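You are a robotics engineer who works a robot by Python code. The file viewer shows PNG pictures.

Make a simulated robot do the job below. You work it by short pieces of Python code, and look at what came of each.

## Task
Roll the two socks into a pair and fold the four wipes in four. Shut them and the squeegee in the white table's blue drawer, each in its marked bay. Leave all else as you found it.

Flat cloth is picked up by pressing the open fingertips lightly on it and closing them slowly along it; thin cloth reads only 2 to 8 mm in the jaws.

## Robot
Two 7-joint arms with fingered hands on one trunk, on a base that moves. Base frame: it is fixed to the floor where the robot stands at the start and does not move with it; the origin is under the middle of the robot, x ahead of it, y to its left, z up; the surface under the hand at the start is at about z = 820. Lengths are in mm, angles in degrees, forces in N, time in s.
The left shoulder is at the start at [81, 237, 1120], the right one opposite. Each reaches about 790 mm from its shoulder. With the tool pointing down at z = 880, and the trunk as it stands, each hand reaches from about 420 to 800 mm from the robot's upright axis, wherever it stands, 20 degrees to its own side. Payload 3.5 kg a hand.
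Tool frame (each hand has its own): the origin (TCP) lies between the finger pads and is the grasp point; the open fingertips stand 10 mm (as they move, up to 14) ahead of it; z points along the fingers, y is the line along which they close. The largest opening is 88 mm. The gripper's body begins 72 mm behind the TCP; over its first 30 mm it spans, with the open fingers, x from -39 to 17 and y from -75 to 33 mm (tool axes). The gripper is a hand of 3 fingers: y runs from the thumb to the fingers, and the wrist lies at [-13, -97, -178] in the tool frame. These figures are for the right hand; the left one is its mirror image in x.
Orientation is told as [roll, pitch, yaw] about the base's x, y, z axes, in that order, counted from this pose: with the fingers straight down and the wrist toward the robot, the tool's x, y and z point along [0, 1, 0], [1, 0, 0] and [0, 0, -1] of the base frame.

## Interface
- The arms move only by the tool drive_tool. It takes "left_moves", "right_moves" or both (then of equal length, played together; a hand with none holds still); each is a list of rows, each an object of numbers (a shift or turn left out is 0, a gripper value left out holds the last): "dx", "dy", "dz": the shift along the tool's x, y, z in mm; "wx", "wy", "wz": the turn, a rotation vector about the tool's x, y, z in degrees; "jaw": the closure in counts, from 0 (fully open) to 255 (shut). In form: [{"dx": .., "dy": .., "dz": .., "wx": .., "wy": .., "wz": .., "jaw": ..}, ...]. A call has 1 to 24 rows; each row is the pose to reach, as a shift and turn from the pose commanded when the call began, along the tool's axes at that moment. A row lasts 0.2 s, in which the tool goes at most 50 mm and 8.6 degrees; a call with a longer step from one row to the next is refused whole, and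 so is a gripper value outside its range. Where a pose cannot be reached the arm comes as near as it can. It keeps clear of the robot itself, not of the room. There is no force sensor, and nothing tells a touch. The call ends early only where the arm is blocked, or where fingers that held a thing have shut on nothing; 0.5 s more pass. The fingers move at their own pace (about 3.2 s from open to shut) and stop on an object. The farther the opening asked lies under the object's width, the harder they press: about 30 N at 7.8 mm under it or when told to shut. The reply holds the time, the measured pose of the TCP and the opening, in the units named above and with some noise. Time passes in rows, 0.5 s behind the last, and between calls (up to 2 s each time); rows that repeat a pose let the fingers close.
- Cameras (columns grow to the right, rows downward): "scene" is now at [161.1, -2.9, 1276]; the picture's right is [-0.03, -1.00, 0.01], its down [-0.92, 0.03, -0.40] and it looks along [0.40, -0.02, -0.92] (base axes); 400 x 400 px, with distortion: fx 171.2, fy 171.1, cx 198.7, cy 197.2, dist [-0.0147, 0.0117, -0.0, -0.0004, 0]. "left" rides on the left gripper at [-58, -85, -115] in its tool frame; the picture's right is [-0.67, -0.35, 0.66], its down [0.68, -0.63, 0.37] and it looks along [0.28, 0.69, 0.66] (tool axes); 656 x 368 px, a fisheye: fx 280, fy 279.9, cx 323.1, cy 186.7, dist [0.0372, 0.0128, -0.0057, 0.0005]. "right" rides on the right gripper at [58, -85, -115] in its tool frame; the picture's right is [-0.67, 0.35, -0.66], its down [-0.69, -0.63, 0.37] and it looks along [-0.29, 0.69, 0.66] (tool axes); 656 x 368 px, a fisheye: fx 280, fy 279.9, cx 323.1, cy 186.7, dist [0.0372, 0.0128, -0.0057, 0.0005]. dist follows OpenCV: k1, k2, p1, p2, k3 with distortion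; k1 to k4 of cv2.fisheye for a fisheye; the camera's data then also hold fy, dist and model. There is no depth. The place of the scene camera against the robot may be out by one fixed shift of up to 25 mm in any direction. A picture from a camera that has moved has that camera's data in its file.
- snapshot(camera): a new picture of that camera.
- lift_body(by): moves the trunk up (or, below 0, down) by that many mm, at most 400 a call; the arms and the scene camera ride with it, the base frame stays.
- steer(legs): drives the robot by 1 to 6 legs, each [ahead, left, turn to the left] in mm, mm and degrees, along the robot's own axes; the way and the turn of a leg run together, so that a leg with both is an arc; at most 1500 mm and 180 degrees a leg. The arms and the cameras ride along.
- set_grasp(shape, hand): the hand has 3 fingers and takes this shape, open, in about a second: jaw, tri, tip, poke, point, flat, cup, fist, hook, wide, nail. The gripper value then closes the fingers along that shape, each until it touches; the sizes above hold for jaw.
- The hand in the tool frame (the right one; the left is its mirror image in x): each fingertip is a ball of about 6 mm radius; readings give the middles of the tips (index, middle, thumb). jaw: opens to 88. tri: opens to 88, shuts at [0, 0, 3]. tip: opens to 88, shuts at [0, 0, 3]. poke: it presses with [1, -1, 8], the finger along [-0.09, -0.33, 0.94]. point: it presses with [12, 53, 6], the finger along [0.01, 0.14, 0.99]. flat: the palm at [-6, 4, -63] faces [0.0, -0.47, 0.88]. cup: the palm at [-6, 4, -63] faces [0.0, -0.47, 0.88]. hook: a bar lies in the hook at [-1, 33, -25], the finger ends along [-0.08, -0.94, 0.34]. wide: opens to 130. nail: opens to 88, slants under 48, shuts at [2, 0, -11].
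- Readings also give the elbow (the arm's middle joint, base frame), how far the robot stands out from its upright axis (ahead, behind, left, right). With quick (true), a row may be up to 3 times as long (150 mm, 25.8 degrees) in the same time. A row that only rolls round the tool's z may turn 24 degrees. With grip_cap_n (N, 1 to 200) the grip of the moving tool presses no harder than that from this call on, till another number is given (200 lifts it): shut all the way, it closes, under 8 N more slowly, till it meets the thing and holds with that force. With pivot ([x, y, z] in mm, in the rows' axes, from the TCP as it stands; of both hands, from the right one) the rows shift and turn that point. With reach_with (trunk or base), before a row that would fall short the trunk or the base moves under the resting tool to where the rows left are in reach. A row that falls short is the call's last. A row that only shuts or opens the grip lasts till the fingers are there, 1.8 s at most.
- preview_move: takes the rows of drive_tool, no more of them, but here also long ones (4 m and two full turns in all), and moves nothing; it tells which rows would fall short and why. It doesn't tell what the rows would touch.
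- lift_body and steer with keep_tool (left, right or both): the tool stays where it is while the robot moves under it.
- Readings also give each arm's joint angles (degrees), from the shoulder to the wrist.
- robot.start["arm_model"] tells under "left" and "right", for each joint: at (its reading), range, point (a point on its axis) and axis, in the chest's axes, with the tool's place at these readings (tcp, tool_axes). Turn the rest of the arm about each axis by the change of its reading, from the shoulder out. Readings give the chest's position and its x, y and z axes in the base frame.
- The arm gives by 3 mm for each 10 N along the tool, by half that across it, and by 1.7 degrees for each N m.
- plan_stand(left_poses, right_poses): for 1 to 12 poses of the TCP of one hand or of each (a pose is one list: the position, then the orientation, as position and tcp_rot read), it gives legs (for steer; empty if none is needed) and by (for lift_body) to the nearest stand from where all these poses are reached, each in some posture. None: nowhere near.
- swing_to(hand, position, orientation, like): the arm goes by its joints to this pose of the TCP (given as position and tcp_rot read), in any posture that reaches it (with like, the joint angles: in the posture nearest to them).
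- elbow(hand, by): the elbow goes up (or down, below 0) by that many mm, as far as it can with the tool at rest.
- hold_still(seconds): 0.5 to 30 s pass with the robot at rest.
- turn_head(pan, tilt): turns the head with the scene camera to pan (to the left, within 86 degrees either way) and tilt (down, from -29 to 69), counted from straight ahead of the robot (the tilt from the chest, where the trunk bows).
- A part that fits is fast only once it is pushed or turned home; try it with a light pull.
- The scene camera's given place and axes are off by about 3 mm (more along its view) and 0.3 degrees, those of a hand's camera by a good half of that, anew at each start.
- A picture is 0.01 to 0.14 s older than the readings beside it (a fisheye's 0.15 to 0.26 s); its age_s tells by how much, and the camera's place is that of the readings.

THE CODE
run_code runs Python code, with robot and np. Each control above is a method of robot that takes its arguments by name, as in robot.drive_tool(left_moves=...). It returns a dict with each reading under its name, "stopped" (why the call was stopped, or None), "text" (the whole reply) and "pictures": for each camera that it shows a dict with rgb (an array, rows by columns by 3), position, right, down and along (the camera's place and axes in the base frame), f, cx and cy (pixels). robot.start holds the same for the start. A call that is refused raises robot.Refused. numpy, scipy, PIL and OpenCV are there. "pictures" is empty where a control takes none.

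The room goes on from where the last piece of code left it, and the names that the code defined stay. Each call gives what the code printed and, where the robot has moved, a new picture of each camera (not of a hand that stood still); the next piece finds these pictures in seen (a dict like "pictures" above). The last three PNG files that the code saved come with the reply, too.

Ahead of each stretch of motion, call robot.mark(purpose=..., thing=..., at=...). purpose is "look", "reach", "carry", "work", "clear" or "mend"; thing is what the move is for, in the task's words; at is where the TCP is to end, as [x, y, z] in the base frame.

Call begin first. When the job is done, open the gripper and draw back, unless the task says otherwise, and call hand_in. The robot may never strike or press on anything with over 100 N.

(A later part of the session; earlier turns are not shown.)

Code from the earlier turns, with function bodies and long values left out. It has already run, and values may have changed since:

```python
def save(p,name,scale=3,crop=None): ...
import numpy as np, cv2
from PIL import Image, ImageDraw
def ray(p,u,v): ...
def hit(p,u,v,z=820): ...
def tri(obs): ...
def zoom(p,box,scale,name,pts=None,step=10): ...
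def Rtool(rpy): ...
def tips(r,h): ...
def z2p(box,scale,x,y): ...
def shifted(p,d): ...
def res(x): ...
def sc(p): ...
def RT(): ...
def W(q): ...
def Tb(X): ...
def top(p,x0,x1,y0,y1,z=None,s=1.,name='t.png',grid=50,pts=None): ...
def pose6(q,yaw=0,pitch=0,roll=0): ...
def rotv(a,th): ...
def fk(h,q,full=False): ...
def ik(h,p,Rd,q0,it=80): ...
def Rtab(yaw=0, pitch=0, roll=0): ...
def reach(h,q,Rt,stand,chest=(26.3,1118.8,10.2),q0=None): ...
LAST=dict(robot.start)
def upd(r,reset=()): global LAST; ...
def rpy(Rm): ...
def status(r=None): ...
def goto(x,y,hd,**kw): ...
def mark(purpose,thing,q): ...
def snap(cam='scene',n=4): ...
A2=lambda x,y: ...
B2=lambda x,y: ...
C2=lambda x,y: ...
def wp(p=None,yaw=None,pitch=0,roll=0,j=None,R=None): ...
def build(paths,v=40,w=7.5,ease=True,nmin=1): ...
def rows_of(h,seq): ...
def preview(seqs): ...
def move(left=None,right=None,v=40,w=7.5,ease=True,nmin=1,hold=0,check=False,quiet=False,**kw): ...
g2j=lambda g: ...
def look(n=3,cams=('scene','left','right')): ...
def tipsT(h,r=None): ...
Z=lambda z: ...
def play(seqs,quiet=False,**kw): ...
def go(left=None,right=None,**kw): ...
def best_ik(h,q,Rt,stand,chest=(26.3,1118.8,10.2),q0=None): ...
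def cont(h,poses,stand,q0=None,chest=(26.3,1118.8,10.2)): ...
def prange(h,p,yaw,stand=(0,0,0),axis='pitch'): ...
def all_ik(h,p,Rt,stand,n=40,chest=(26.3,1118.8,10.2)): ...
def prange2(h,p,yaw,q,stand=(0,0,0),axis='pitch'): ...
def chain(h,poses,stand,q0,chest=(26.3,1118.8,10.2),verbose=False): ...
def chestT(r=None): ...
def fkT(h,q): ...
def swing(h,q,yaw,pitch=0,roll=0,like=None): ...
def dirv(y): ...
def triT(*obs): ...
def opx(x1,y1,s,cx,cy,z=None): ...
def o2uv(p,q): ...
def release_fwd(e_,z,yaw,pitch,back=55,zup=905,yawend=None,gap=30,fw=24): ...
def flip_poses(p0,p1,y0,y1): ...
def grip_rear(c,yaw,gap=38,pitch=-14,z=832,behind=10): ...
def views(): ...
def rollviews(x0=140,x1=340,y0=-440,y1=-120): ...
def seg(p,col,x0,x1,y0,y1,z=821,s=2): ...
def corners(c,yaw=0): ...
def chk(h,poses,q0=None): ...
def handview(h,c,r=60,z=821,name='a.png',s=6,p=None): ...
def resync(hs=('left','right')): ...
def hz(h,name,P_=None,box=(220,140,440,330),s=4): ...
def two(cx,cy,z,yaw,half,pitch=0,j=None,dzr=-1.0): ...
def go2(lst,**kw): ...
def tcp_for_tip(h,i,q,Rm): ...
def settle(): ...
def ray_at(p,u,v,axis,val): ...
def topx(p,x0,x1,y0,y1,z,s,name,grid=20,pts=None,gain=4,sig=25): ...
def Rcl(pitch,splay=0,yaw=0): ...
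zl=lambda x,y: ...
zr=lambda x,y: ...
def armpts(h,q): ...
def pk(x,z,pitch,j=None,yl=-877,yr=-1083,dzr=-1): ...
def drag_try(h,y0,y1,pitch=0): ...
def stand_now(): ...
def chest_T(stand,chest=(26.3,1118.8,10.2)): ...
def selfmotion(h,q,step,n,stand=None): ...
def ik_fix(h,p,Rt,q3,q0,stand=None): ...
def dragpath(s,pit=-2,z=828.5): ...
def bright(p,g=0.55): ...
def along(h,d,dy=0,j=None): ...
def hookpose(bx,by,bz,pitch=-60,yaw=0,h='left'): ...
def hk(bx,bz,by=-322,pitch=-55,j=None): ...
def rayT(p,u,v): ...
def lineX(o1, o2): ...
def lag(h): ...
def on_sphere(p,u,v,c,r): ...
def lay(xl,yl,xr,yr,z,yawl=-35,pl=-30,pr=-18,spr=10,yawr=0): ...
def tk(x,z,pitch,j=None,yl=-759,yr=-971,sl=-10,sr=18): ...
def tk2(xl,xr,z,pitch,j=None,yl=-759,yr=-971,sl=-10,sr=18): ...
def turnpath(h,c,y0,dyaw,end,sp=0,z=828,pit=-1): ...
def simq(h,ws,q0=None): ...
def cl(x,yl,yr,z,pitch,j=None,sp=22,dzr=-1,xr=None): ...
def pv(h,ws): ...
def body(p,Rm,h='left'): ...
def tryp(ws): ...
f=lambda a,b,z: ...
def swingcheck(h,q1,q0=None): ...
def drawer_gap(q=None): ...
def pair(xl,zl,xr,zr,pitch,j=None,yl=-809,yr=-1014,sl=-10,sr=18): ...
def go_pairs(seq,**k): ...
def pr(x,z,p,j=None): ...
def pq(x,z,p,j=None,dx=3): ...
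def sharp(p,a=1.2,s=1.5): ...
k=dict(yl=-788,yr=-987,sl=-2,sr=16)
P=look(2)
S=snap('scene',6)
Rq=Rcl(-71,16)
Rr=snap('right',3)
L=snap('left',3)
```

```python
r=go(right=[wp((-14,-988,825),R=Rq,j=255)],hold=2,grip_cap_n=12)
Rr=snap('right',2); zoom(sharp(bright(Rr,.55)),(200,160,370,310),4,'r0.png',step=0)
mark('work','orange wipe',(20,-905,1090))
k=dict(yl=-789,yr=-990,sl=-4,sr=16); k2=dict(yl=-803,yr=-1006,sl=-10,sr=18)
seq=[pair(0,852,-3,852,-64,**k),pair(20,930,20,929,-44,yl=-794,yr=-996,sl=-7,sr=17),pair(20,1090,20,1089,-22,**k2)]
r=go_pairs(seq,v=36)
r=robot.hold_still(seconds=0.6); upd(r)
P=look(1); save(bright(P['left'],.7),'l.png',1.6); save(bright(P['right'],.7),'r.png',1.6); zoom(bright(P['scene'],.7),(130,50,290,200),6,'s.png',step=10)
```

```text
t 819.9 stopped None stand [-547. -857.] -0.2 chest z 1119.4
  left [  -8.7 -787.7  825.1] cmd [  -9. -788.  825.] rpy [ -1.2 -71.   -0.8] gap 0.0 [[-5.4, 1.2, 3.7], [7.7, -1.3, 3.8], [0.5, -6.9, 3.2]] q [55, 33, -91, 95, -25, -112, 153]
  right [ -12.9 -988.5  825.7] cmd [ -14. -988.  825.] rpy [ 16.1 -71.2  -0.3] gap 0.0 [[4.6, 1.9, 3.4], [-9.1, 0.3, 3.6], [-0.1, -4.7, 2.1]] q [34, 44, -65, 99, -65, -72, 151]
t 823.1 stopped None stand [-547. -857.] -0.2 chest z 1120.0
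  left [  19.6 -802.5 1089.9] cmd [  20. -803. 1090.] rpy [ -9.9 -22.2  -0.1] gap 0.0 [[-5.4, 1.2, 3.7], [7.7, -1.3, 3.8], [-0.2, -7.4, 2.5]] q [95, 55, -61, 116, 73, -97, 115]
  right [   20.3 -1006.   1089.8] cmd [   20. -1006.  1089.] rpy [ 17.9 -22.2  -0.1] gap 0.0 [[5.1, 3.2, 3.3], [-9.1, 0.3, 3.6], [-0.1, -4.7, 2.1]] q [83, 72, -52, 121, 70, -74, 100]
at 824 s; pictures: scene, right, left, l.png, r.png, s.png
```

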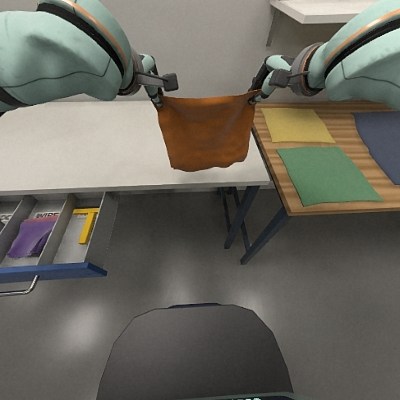

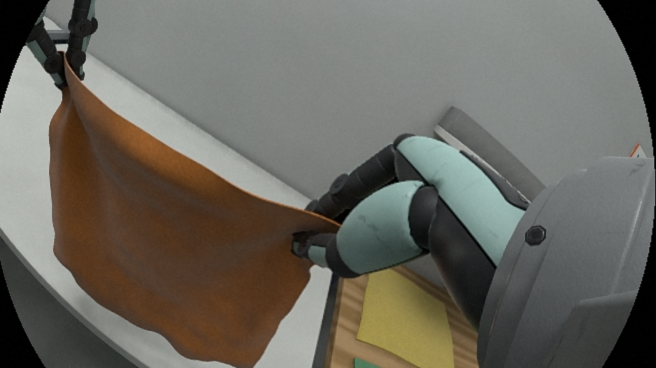

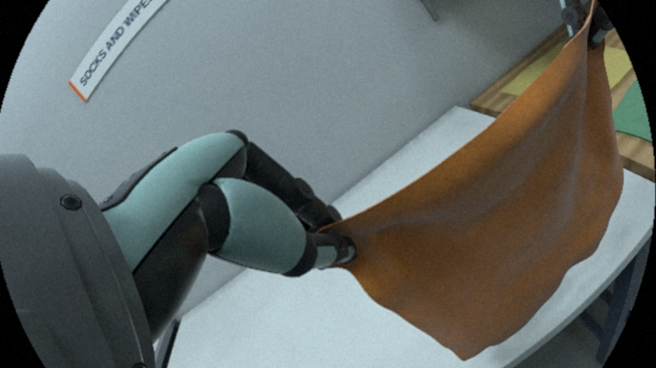

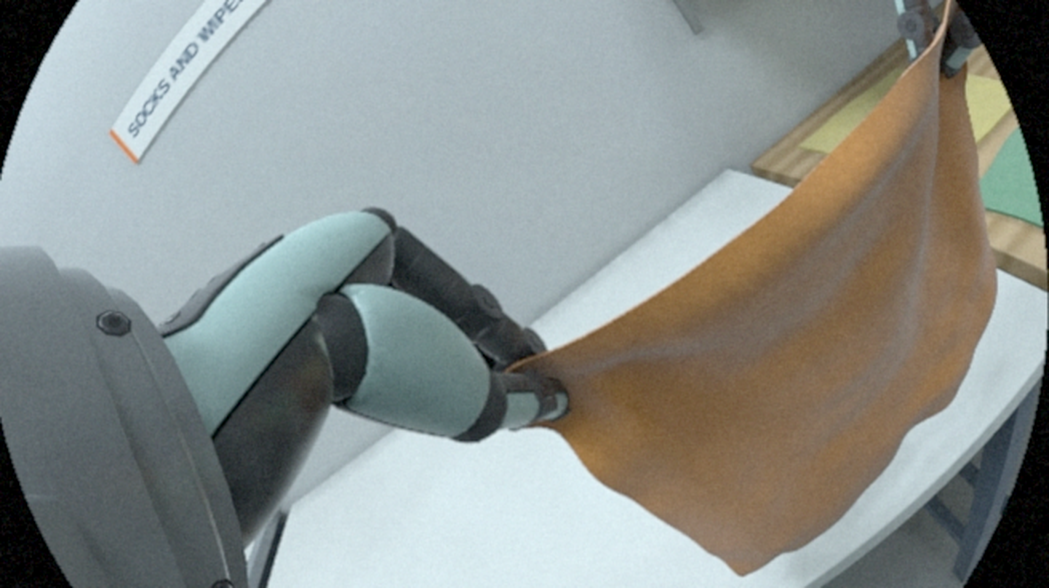

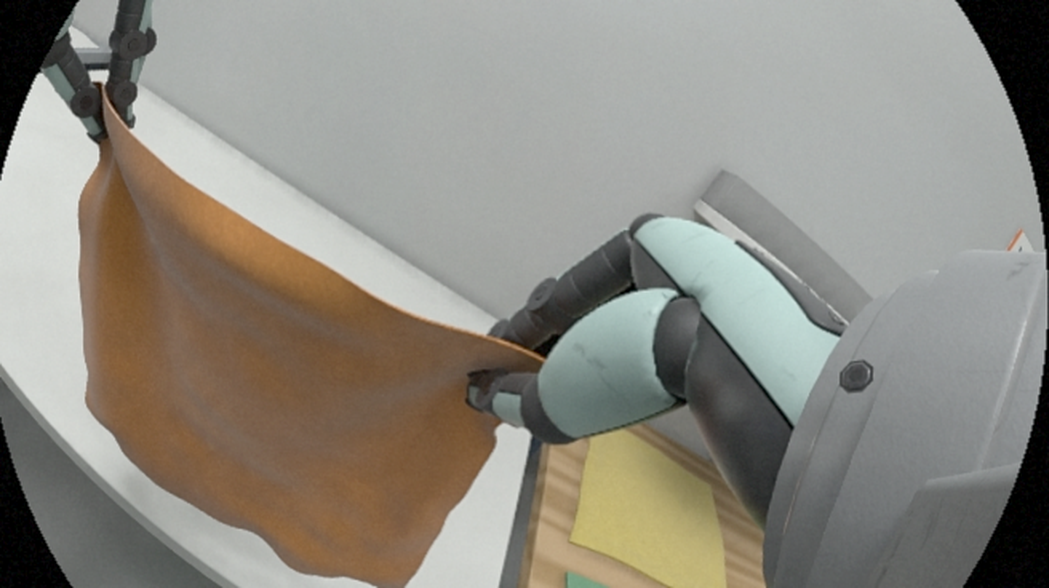

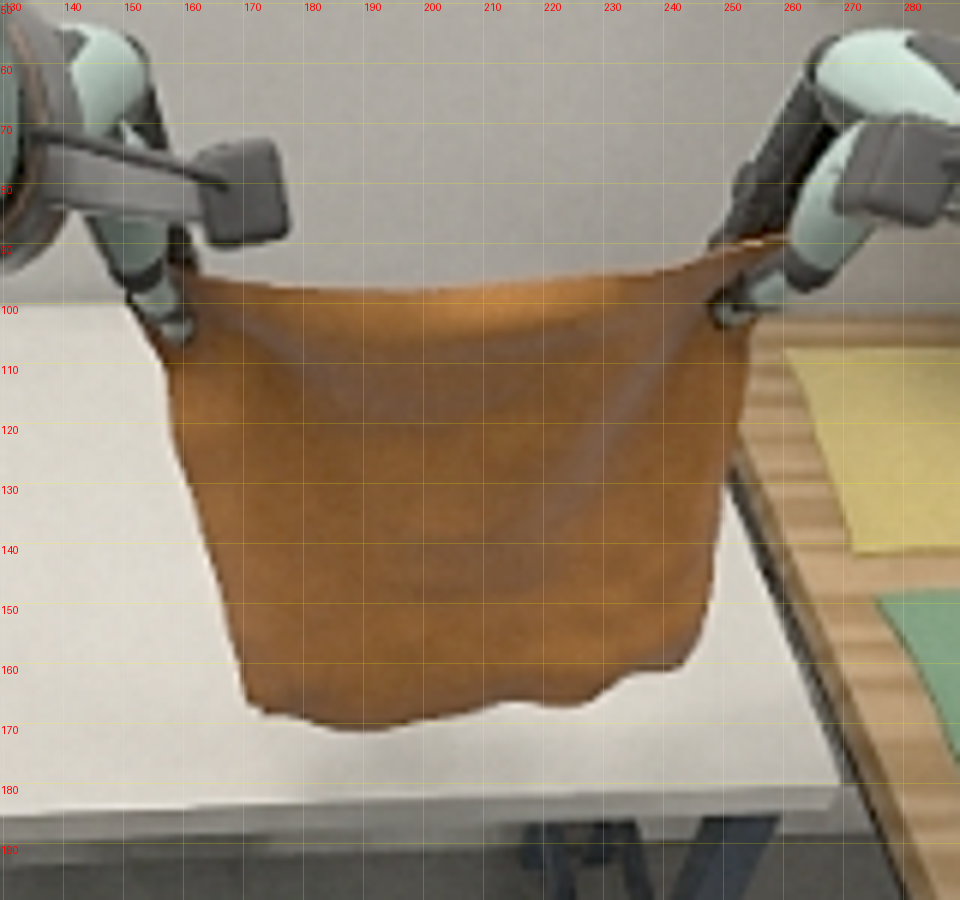

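```python
k=dict(yl=-806,yr=-1009)
seq=[pr(-48,1062,-22),pr(-54,962,-24),pr(0,955,-22),pr(50,960,-22),pr(98,945,-22),pr(135,922,-22),pr(168,922,-22)]
r=go_pairs(seq,v=22)
P=look(3); topx(bright(P['scene'],.8),-80,240,-1100,-760,821,3,'t.png',grid=20,gain=2)
```

```text
t 828.5 stopped None stand [-547. -857.] -0.2 chest z 1120.0
  left [ 167.2 -805.8  923. ] cmd [ 168. -806.  922.] rpy [-10.2 -22.    0.1] gap 0.0 [[-5.4, 1.2, 3.7], [7.7, -1.3, 3.8], [-0.2, -7.4, 2.5]] q [86, 38, -75, 76, 44, -57, 99]
  right [  168.5 -1009.4   922.2] cmd [  168. -1009.   921.] rpy [ 18.1 -22.2  -0.2] gap 0.0 [[5.1, 3.2, 3.3], [-9.1, 0.3, 3.6], [-0.1, -4.7, 2.1]] q [76, 51, -66, 80, 46, -40, 83]
at 829 s; pictures: scene, right, left, t.png
```

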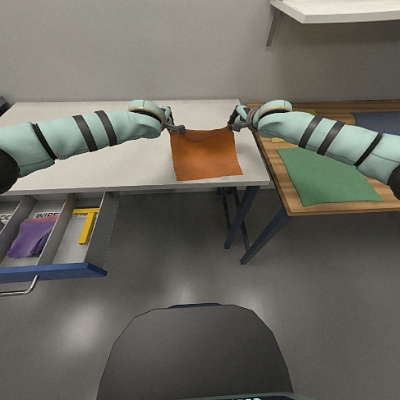

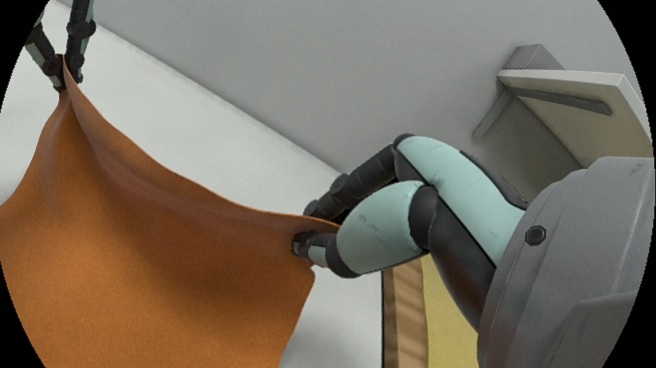

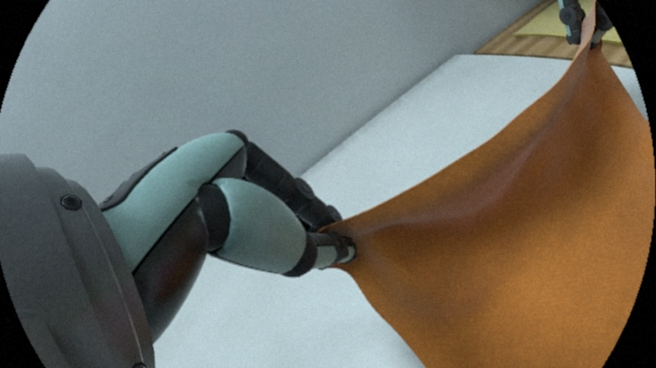

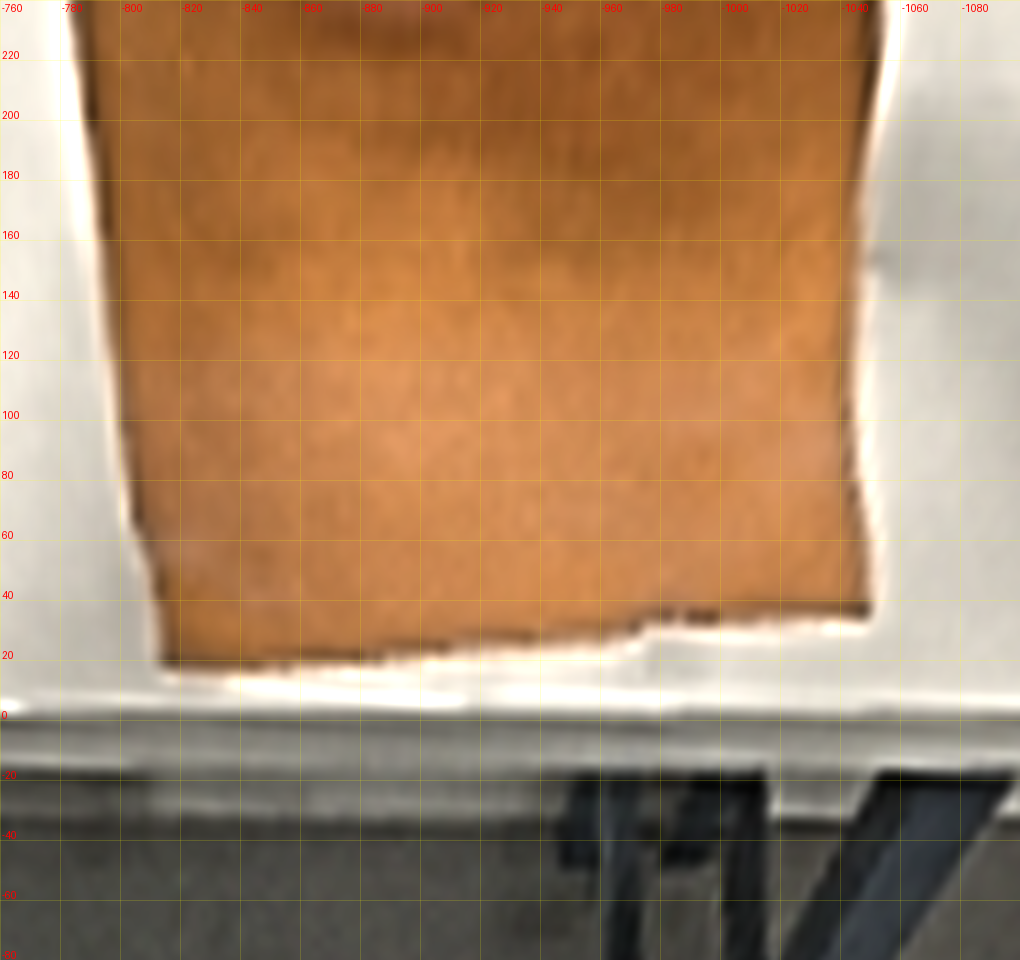

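```python
mark('work','orange wipe',(45,-930,842))
def pw(xl,xr,z,p,yl,yr,j=None,yaw=0): return wp((xl,yl,z),R=Rcl(p,-10,yaw),j=j),wp((xr,yr,z-1),R=Rcl(p,18,yaw),j=j)
seq=[pw(132,142,920,-26,-811,-1014),pw(98,114,904,-36,-818,-1021,yaw=2),pw(66,86,878,-48,-825,-1027,yaw=3),pw(44,67,854,-56,-829,-1031,yaw=4),pw(36,59,843,-58,-829,-1031,yaw=4)]
r=go_pairs(seq,v=20)
print(drawer_gap())
P=look(3); save(bright(P['left'],.7),'l.png',1.6); save(bright(P['right'],.7),'r.png',1.6); topx(bright(P['scene'],.8),-40,200,-1090,-770,825,3.2,'t.png',grid=20,gain=2)
```

```text
t 831.7 stopped None stand [-547. -857.] -0.2 chest z 1119.3
  left [  36.5 -828.9  843.7] cmd [  36. -829.  843.] rpy [-10.5 -58.    4.3] gap 0.0 [[-5.2, -0.4, 2.7], [7.6, -1.7, 2.6], [-0.6, -8.2, 4.4]] q [60, 32, -82, 96, -16, -95, 142]
  right [   59.6 -1030.5   843.5] cmd [   59. -1031.   842.] rpy [ 18.2 -58.    3.9] gap 0.0 [[5.1, 1.8, 2.8], [-9.1, 0.3, 3.6], [-0.1, -4.7, 2.1]] q [22, 29, -22, 95, -71, -11, 116]
(126, [-232.0, -536.0, 951.0])
at 832 s; pictures: scene, right, left, l.png, r.png, t.png
```

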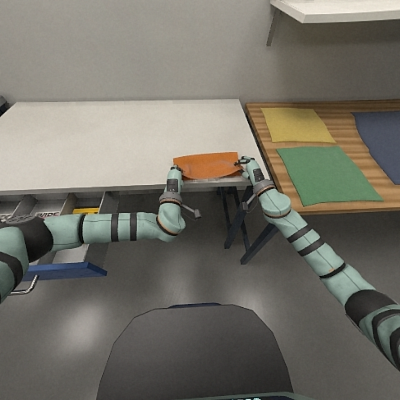

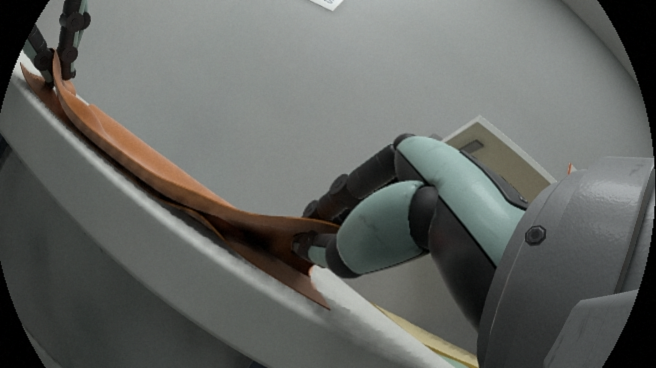

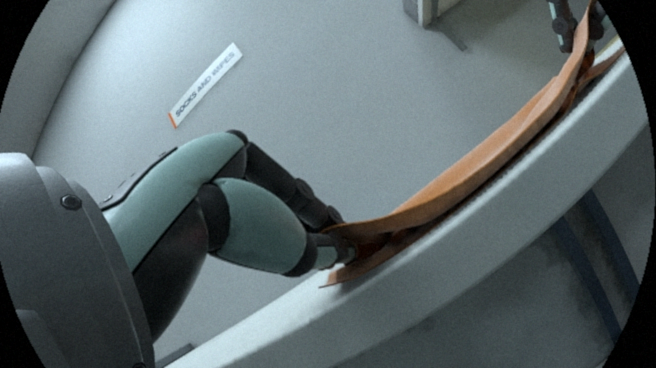

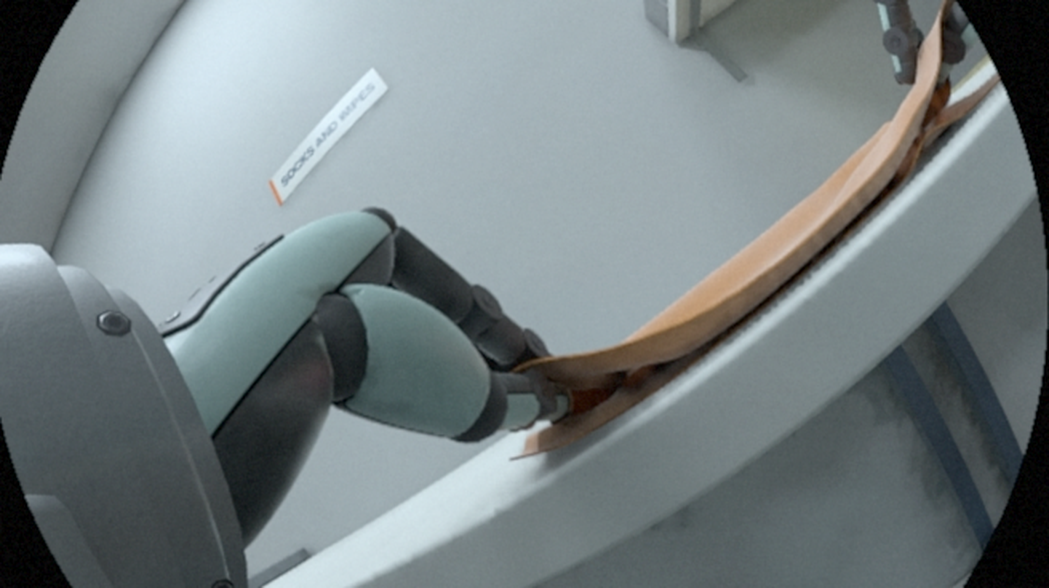

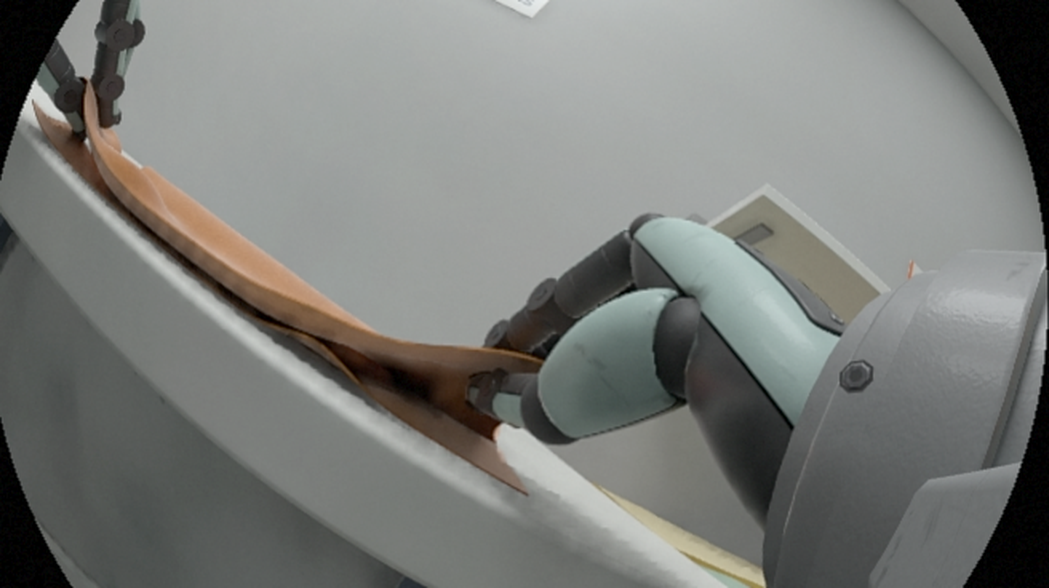

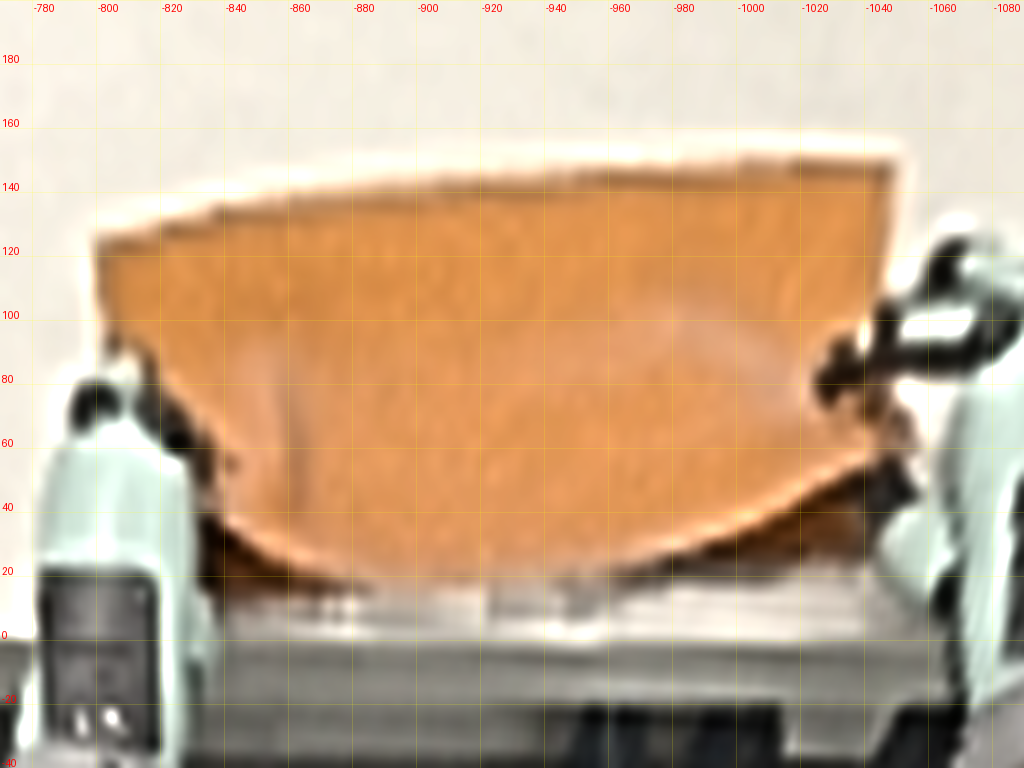

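```python
L=P['left']; Rr=P['right']
print('BL',triT((L,319,287),(Rr,21,63)))
print('TL',triT((L,319,232),(Rr,54,49)))
print('BR',[ray_at(Rr,330,309,2,z).tolist() for z in (821,822,824)], [ray_at(Rr,330,309,0,x).tolist() for x in (20,25,30)])
print('TRish',triT((L,595,0),(Rr,341,227)))
```

```text
BL (array([  16.2, -812.9,  827.8]), [[0.6, 0.8], [0.4, -0.6]])
TL (array([  22.1, -827.6,  849.5]), [[1.7, 2.2], [1.2, -1.8]])
BR [[23.0, -1051.0, 821.0], [16.0, -1050.0, 822.0], [3.0, -1046.0, 824.0]] [[20.0, -1051.0, 821.0], [25.0, -1052.0, 821.0], [30.0, -1053.0, 820.0]]
TRish (array([   22.5, -1037.1,   853.2]), [[-0.4, -0.5], [-0.5, 0.8]])
at 832 s; pictures: none, as the robot has not moved
```

```python
Rl_=Rcl(-58,-10,4); Rr_=Rcl(-58,12,2)
a=[wp((34,-826,842),R=Rl_)]; b=[wp((56,-1034,841),R=Rr_)]
Lw=[wp((33,-782,847),R=Rl_),wp((30,-745,880),R=Rcl(-50,-8),j=g2j(40))]
Rw=[wp((58,-1078,847),R=Rcl(-56,4,0)),wp((60,-1082,892),R=Rcl(-42,2,0),j=g2j(50))]
print(simq('right',b+Rw),drawer_gap(simq('left',a+Lw)[2]))
r=go(left=a,right=b,v=8,quiet=True)
mark('clear','orange wipe',(30,-745,880))
r=go(left=[wp((34,-826,845),R=Rl_,j=g2j(16))],right=[wp((56,-1034,844),R=Rr_,j=g2j(16))],hold=1,grip_cap_n=200,quiet=True)
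r=go(left=Lw,right=Rw,v=18)
print(drawer_gap())
P=look(3); save(bright(P['left'],.7),'l.png',1.6); save(bright(P['right'],.7),'r.png',1.6); topx(bright(P['scene'],.8),-40,200,-1090,-770,825,3.2,'t.png',grid=20,gain=2)
```

```text
(np.float64(0.2), 18, array([ 32.,  46., -30., 112.,   2., -58.,  81.])) (161, [-244.0, -448.0, 1014.0])
t 838.2 stopped None stand [-547. -857.] -0.2 chest z 1120.2
  left [  29.8 -745.3  880.1] cmd [  30. -745.  880.] rpy [ -8.5 -50.2   0.6] gap 39.6 [[-4.9, 25.8, 3.3], [9.7, 25.1, 3.2], [-0.4, -27.2, 1.4]] q [63, 52, -81, 114, -6, -87, 137]
  right [   59.9 -1082.2   893. ] cmd [   60. -1082.   892.] rpy [  2.3 -42.1  -0.2] gap 48.7 [[5.7, 30.6, 3.2], [-9.1, 31.5, 3.0], [0.1, -31.8, 1.5]] q [32, 46, -30, 112, 2, -58, 81]
(162, [-245.0, -448.0, 1014.0])
at 838 s; pictures: scene, right, left, l.png, r.png, t.png
```

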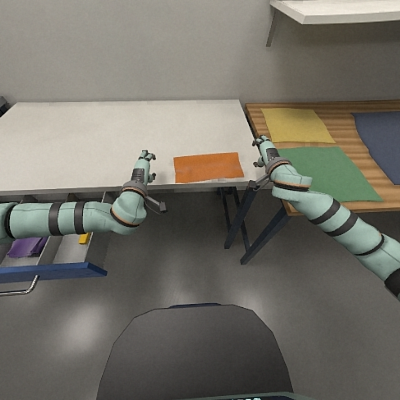

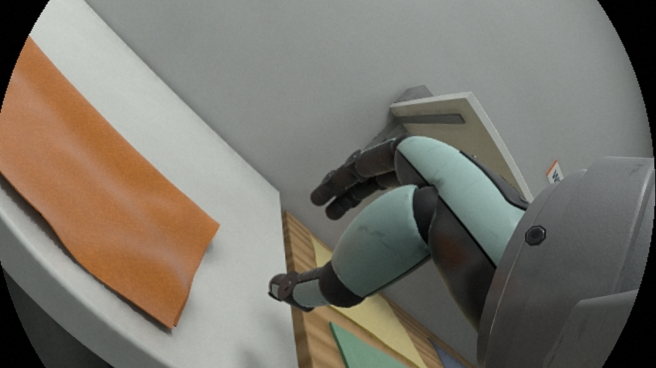

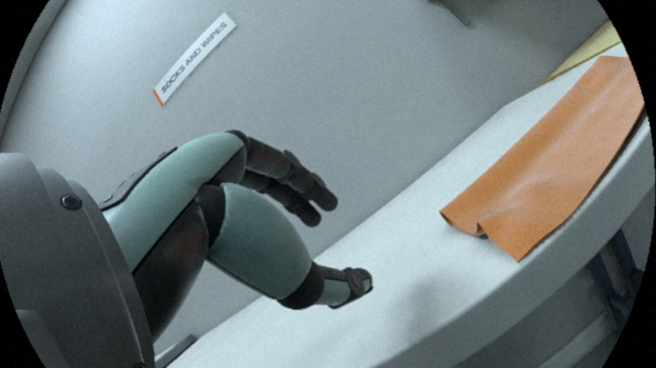

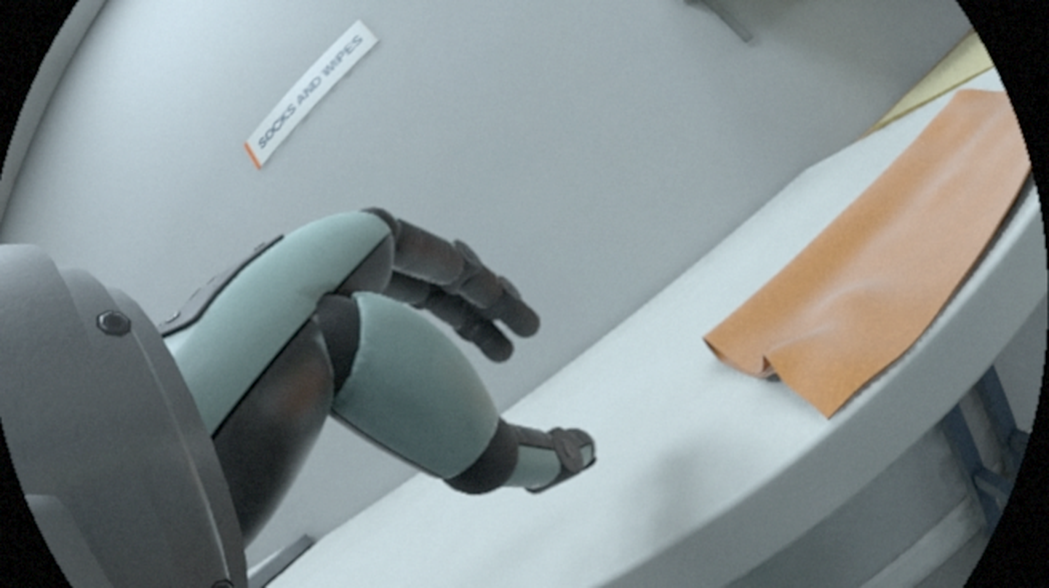

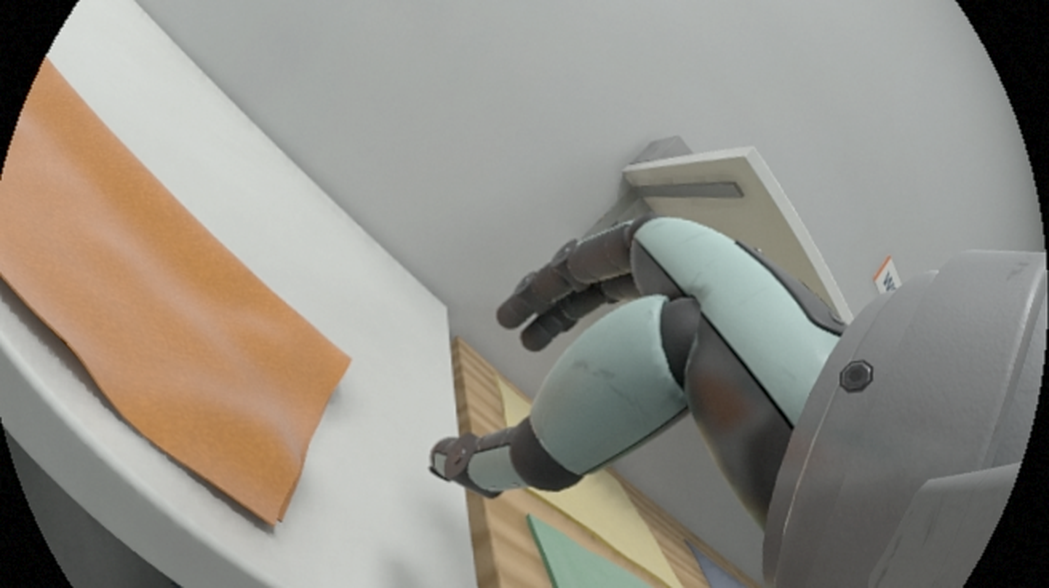

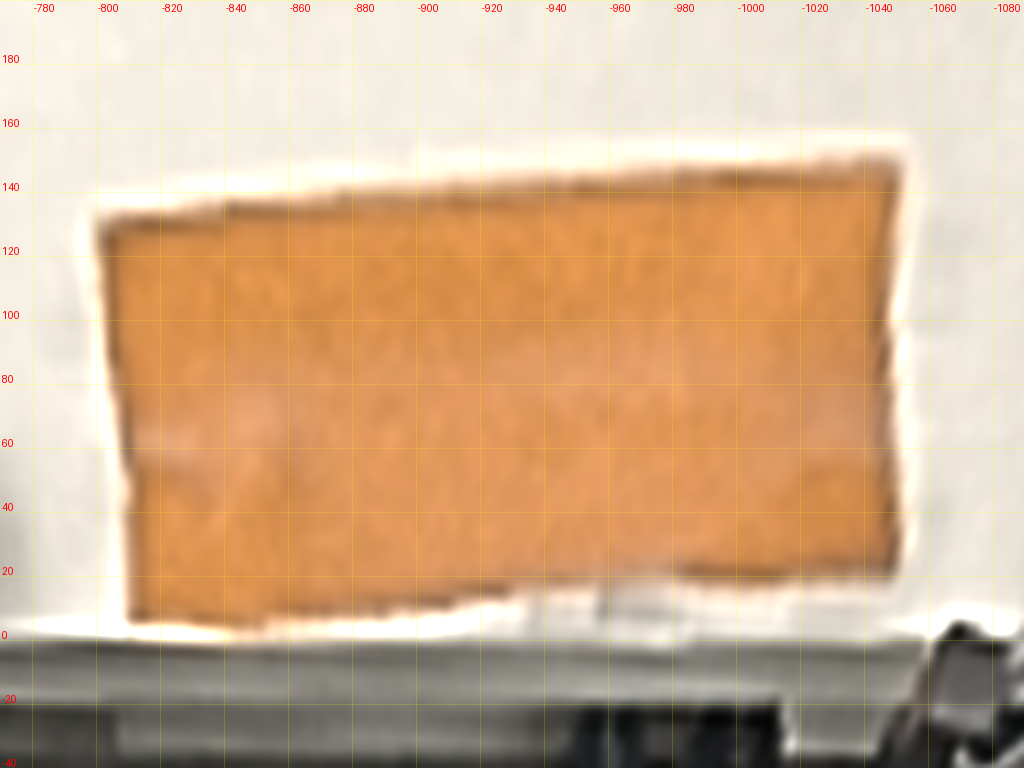

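```python
print(k)
status()
```

```text
{'yl': -806, 'yr': -1009}
t 838.2 stopped None stand [-547. -857.] -0.2 chest z 1120.2
  left [  29.8 -745.3  880.1] cmd [  30. -745.  880.] rpy [ -8.5 -50.2   0.6] gap 39.6 [[-4.9, 25.8, 3.3], [9.7, 25.1, 3.2], [-0.4, -27.2, 1.4]] q [63, 52, -81, 114, -6, -87, 137]
  right [   59.9 -1082.2   893. ] cmd [   60. -1082.   892.] rpy [  2.3 -42.1  -0.2] gap 48.7 [[5.7, 30.6, 3.2], [-9.1, 31.5, 3.0], [0.1, -31.8, 1.5]] q [32, 46, -30, 112, 2, -58, 81]
at 838 s; pictures: none, as the robot has not moved
```

```python
P=look(3)
save(P['scene'],'s.png') if False else None
top(P['scene'],-100,300,-1140,-700,s=2.2,name='a.png')
zoom(P['scene'],(0,0,400,400),2.2,'b.png',step=0)
Image.fromarray(np.vstack([P['left']['rgb'],P['right']['rgb']])).save('c.png')
```

```text
at 838 s; pictures: a.png, b.png, c.png
```

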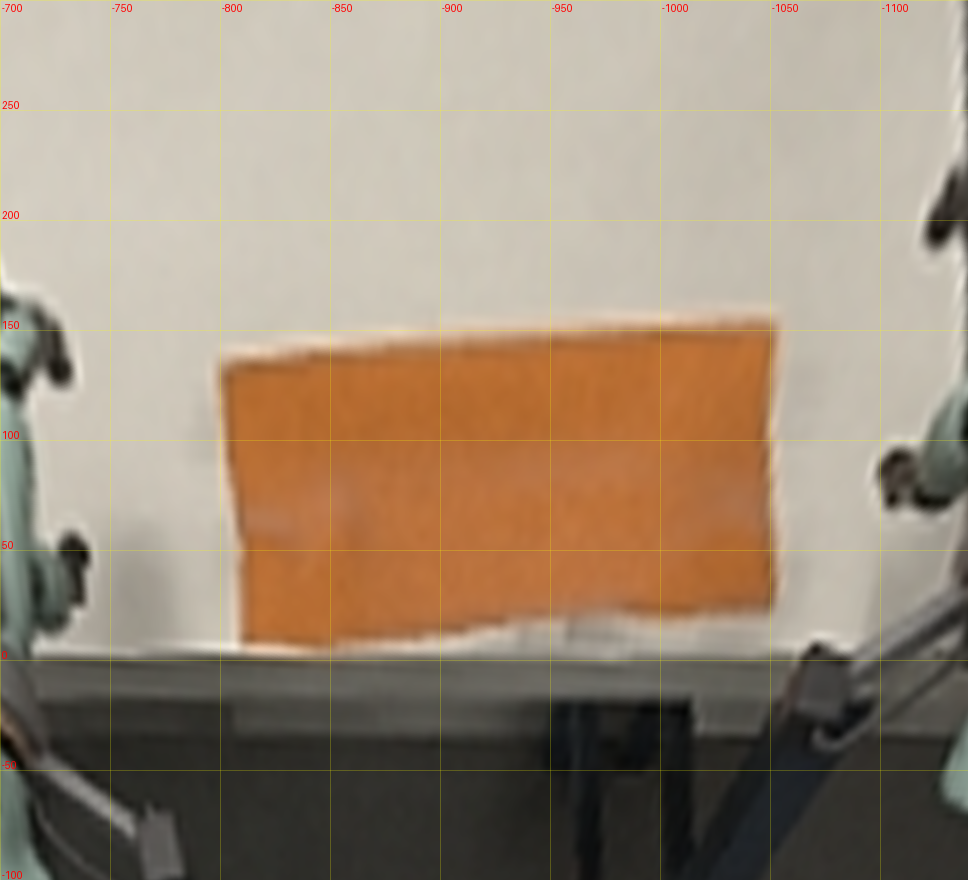

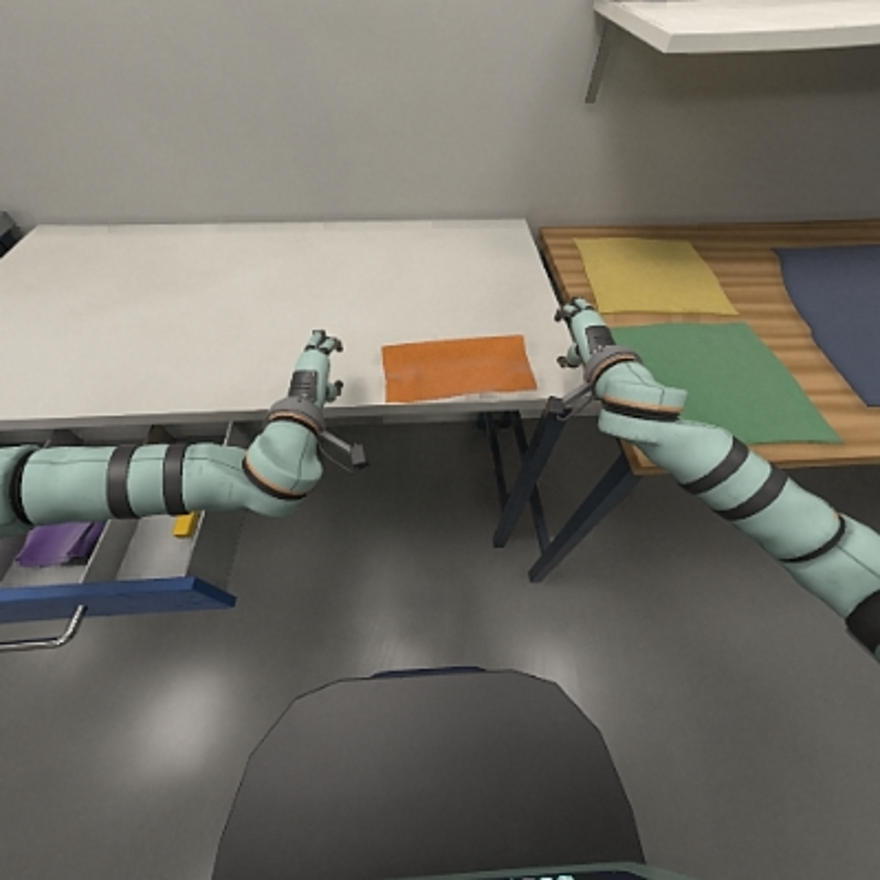

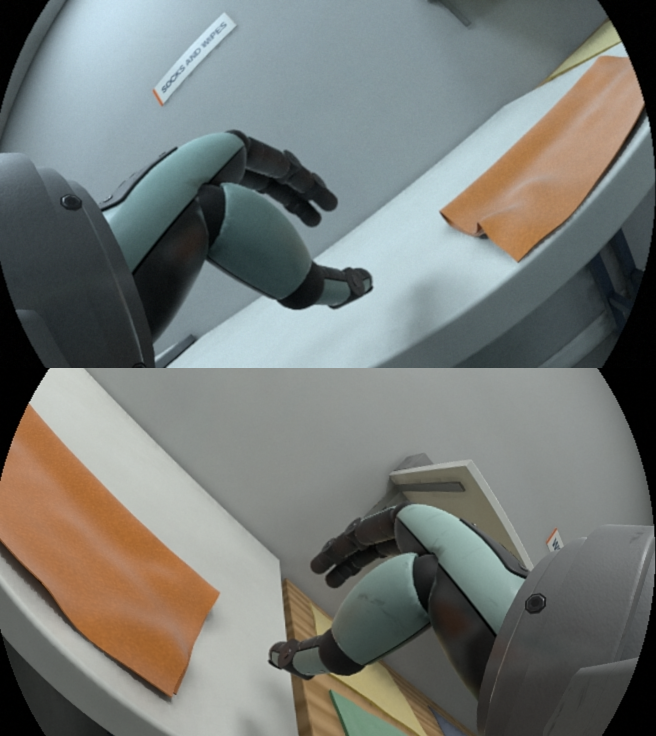

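```python
cx,cy=70,-928
def turnpath(y0,y1):
    A=[wp((58,-1020,900),R=Rcl(-16,2,8),j=0), wp((cx-4,cy-15,872),y0-17,-3), wp((cx,cy,845),y0-1,-2), wp((cx,cy,827),y0,-2)]
    B=[wp((cx+16,cy+4,826.5),y0-25,-2),wp((cx+30,cy+10,826.5),y0-53,-2),wp((cx+30,cy+18,826.5),y0-79,-2),wp((cx+22,cy+23,826.5),y1,-2)]
    return A,B
for y0,y1 in[(65,-28),(72,-34),(78,-34),(84,-28),(78,-40)]:
    A,B=turnpath(y0,y1)
    print(y0,y1,pv('right',A))
    try:
        r=preview(build({'right':A+B},v=40,w=8.4)); print('   ',r['text'][:300])
    except Exception as e: print(e)
```

```text
65 -28 every row is in reach
    every row is in reach
right fingertips at the last pose, as now bent (base frame): [[320.0, -618.0, 826.0], [311.0, -628.0, 826.0], [271.0, -579.0, 824.0]]
72 -34 every row is in reach
    every row is in reach
right fingertips at the last pose, as now bent (base frame): [[318.0, -620.0, 826.0], [308.0, -629.0, 826.0], [273.0, -576.0, 824.0]]
78 -34 every row is in reach
    every row is in reach
right fingertips at the last pose, as now bent (base frame): [[318.0, -620.0, 826.0], [308.0, -629.0, 826.0], [273.0, -576.0, 824.0]]
84 -28 every row is in reach
    every row is in reach
right fingertips at the last pose, as now bent (base frame): [[320.0, -618.0, 826.0], [311.0, -628.0, 826.0], [271.0, -579.0, 824.0]]
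78 -40 every row is in reach
    every row is in reach
right fingertips at the last pose, as now bent (base frame): [[316.0, -623.0, 826.0], [305.0, -631.0, 826.0], [276.0, -574.0, 824.0]]
at 838 s; pictures: scene
```

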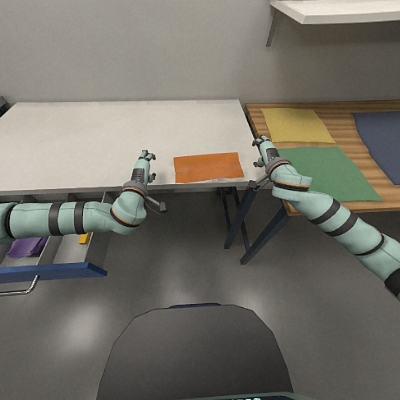

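```python
def simall(h,ws,**kw):
    q0=LAST[h+'_joint angles']; out=[]
    for p,Rm,j in build({h:ws},**kw)[h]:
        q0,e,mg=best_ik(h,p,Rm,stand_now(),q0=q0); out.append((np.round(p),np.round(q0).astype(int).tolist(),round(e,1),round(mg)))
    return out
A,B=turnpath(76,-36)
for o in simall('right',A+B,v=40,w=8.4)[::2]: print(o)
print([ (j['range']) for j in robot.start['arm_model']['right']['joints']] if 'joints' in robot.start['arm_model']['right'] else robot.start['arm_model']['right'].keys())
```

```text
(array([   60., -1078.,   894.]), [33, 47, -30, 112, 7, -59, 80], np.float64(0.0), 32)
(array([   59., -1062.,   898.]), [39, 48, -32, 112, 22, -66, 76], np.float64(0.0), 32)
(array([   58., -1044.,   900.]), [44, 48, -34, 111, 35, -73, 73], np.float64(0.0), 33)
(array([   58., -1024.,   900.]), [50, 47, -35, 107, 47, -79, 71], np.float64(0.0), 37)
(array([   59., -1001.,   898.]), [55, 48, -39, 102, 60, -72, 54], np.float64(0.0), 42)
(array([  61., -974.,  889.]), [61, 46, -43, 93, 75, -66, 31], np.float64(0.0), 51)
(array([  65., -949.,  877.]), [66, 41, -45, 81, 92, -68, 7], np.float64(0.0), 63)
(array([  69., -930.,  856.]), [70, 34, -45, 66, 106, -75, -17], np.float64(0.0), 57)
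(array([  73., -927.,  827.]), [68, 32, -46, 64, 102, -70, -18], np.float64(0.0), 55)
(array([  86., -924.,  827.]), [68, 33, -50, 69, 88, -62, 5], np.float64(0.0), 56)
(array([  96., -921.,  826.]), [70, 33, -54, 72, 73, -62, 32], np.float64(0.0), 56)
(array([ 100., -916.,  826.]), [70, 31, -55, 74, 61, -70, 59], np.float64(0.0), 54)
(array([ 100., -911.,  826.]), [71, 26, -55, 73, 55, -83, 82], np.float64(0.0), 49)
(array([  99., -908.,  826.]), [72, 20, -54, 69, 53, -96, 102], np.float64(0.0), 43)
(array([  93., -905.,  826.]), [73, 14, -52, 62, 53, -110, 120], np.float64(0.0), 37)
dict_keys(['at', 'range', 'point', 'axis', 'slides', 'tcp', 'tool_axes'])
at 838 s; pictures: none, as the robot has not moved
```

```python
cx,cy=69,-928
A=[wp((58,-1020,900),R=Rcl(-16,2,8),j=0), wp((cx-4,cy-15,874),56,-3), wp((cx,cy,846),75,-2), wp((cx,cy,827),76,-2)]
mark('reach','orange wipe',(cx,cy,827))
r=go(right=A,v=30,w=8)
print(lag('right'), tipsT('right') if True else '')
P=look(2)
top(P['scene'],-100,300,-1140,-700,s=2.2,name='a.png',pts=tipsT('right'))
Image.fromarray(np.vstack([P['left']['rgb'],P['right']['rgb']])).save('c.png')
```

```text
t 842.7 stopped None stand [-547. -857.] -0.2 chest z 1120.2
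  left [  30.1 -744.6  880.5] cmd [  30. -745.  880.] rpy [ -8.5 -50.3   0.6] gap 39.6 [[-4.9, 25.8, 3.3], [9.7, 25.1, 3.2], [-0.4, -27.2, 1.4]] q [63, 52, -81, 114, -6, -87, 137]
  right [  69.5 -928.   828.3] cmd [  69. -928.  827.] rpy [ 0.1 -2.1 76. ] gap 81.8 [[5.3, 48.6, 2.0], [-9.5, 50.4, 2.7], [-0.1, -49.6, 0.8]] q [68, 29, -42, 60, 106, -78, -26]
[0.5 0.  1.3] [[  76.10319808 -879.48767183  828.09147453]
 [  90.90396889 -881.2966485   827.43209088]
 [  57.59348989 -976.05593351  825.68283614]]
at 845 s; pictures: scene, right, a.png, c.png
```

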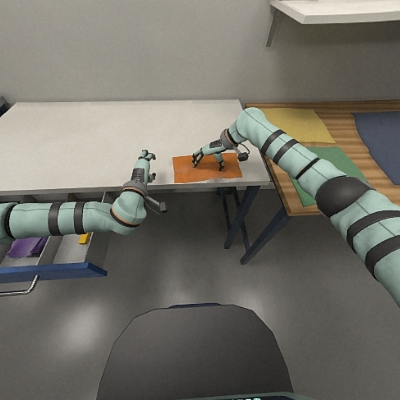

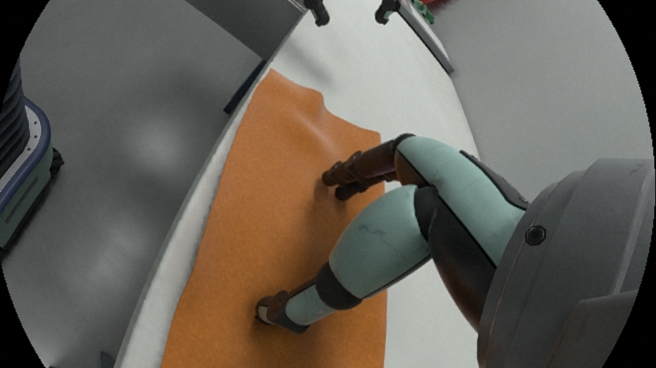

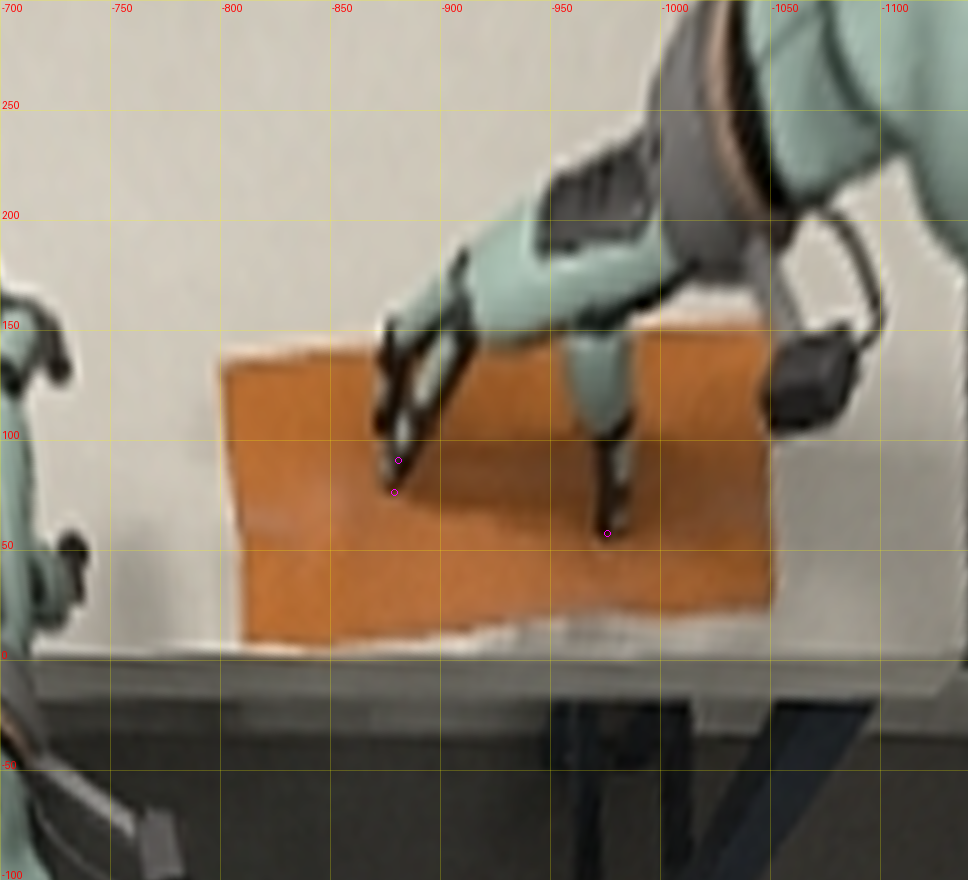

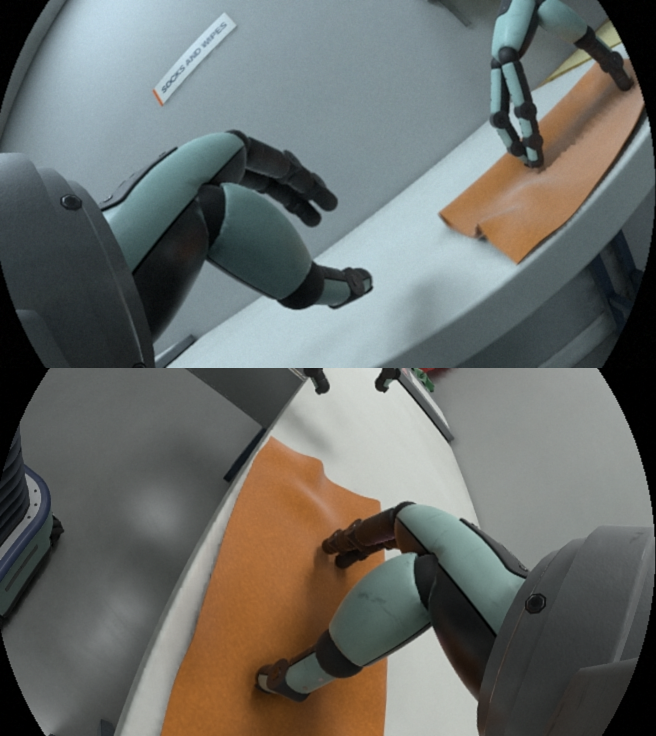

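```python
B=[wp((92,-924,826.5),56,-2),wp((108,-918,826.5),32,-2),wp((112,-908,826.5),8,-2),wp((104,-900,826.5),-14,-2)]
mark('work','orange wipe',(104,-900,826.5))
r=go(right=B,v=14,w=6)
print(lag('right'))
P=look(2)
top(P['scene'],-100,300,-1140,-700,s=2.2,name='a.png',pts=tipsT('right'))
Image.fromarray(np.vstack([P['left']['rgb'],P['right']['rgb']])).save('c.png')
```

```text
t 849.3 stopped None stand [-547. -857.] -0.2 chest z 1119.5
  left [  29.8 -744.3  880.6] cmd [  30. -745.  880.] rpy [ -8.5 -50.3   0.6] gap 39.6 [[-4.9, 25.8, 3.3], [9.7, 25.1, 3.2], [-0.4, -27.2, 1.4]] q [63, 52, -81, 114, -6, -87, 137]
  right [ 104.7 -899.6  828.4] cmd [ 104.  -900.   826.5] rpy [ -0.1  -1.9 -14.2] gap 78.0 [[5.3, 48.6, 2.0], [-9.5, 50.4, 2.7], [0.6, -46.6, 1.2]] q [71, 17, -49, 66, 49, -96, 97]
[0.7 0.4 1.9]
at 851 s; pictures: scene, right, a.png, c.png
```

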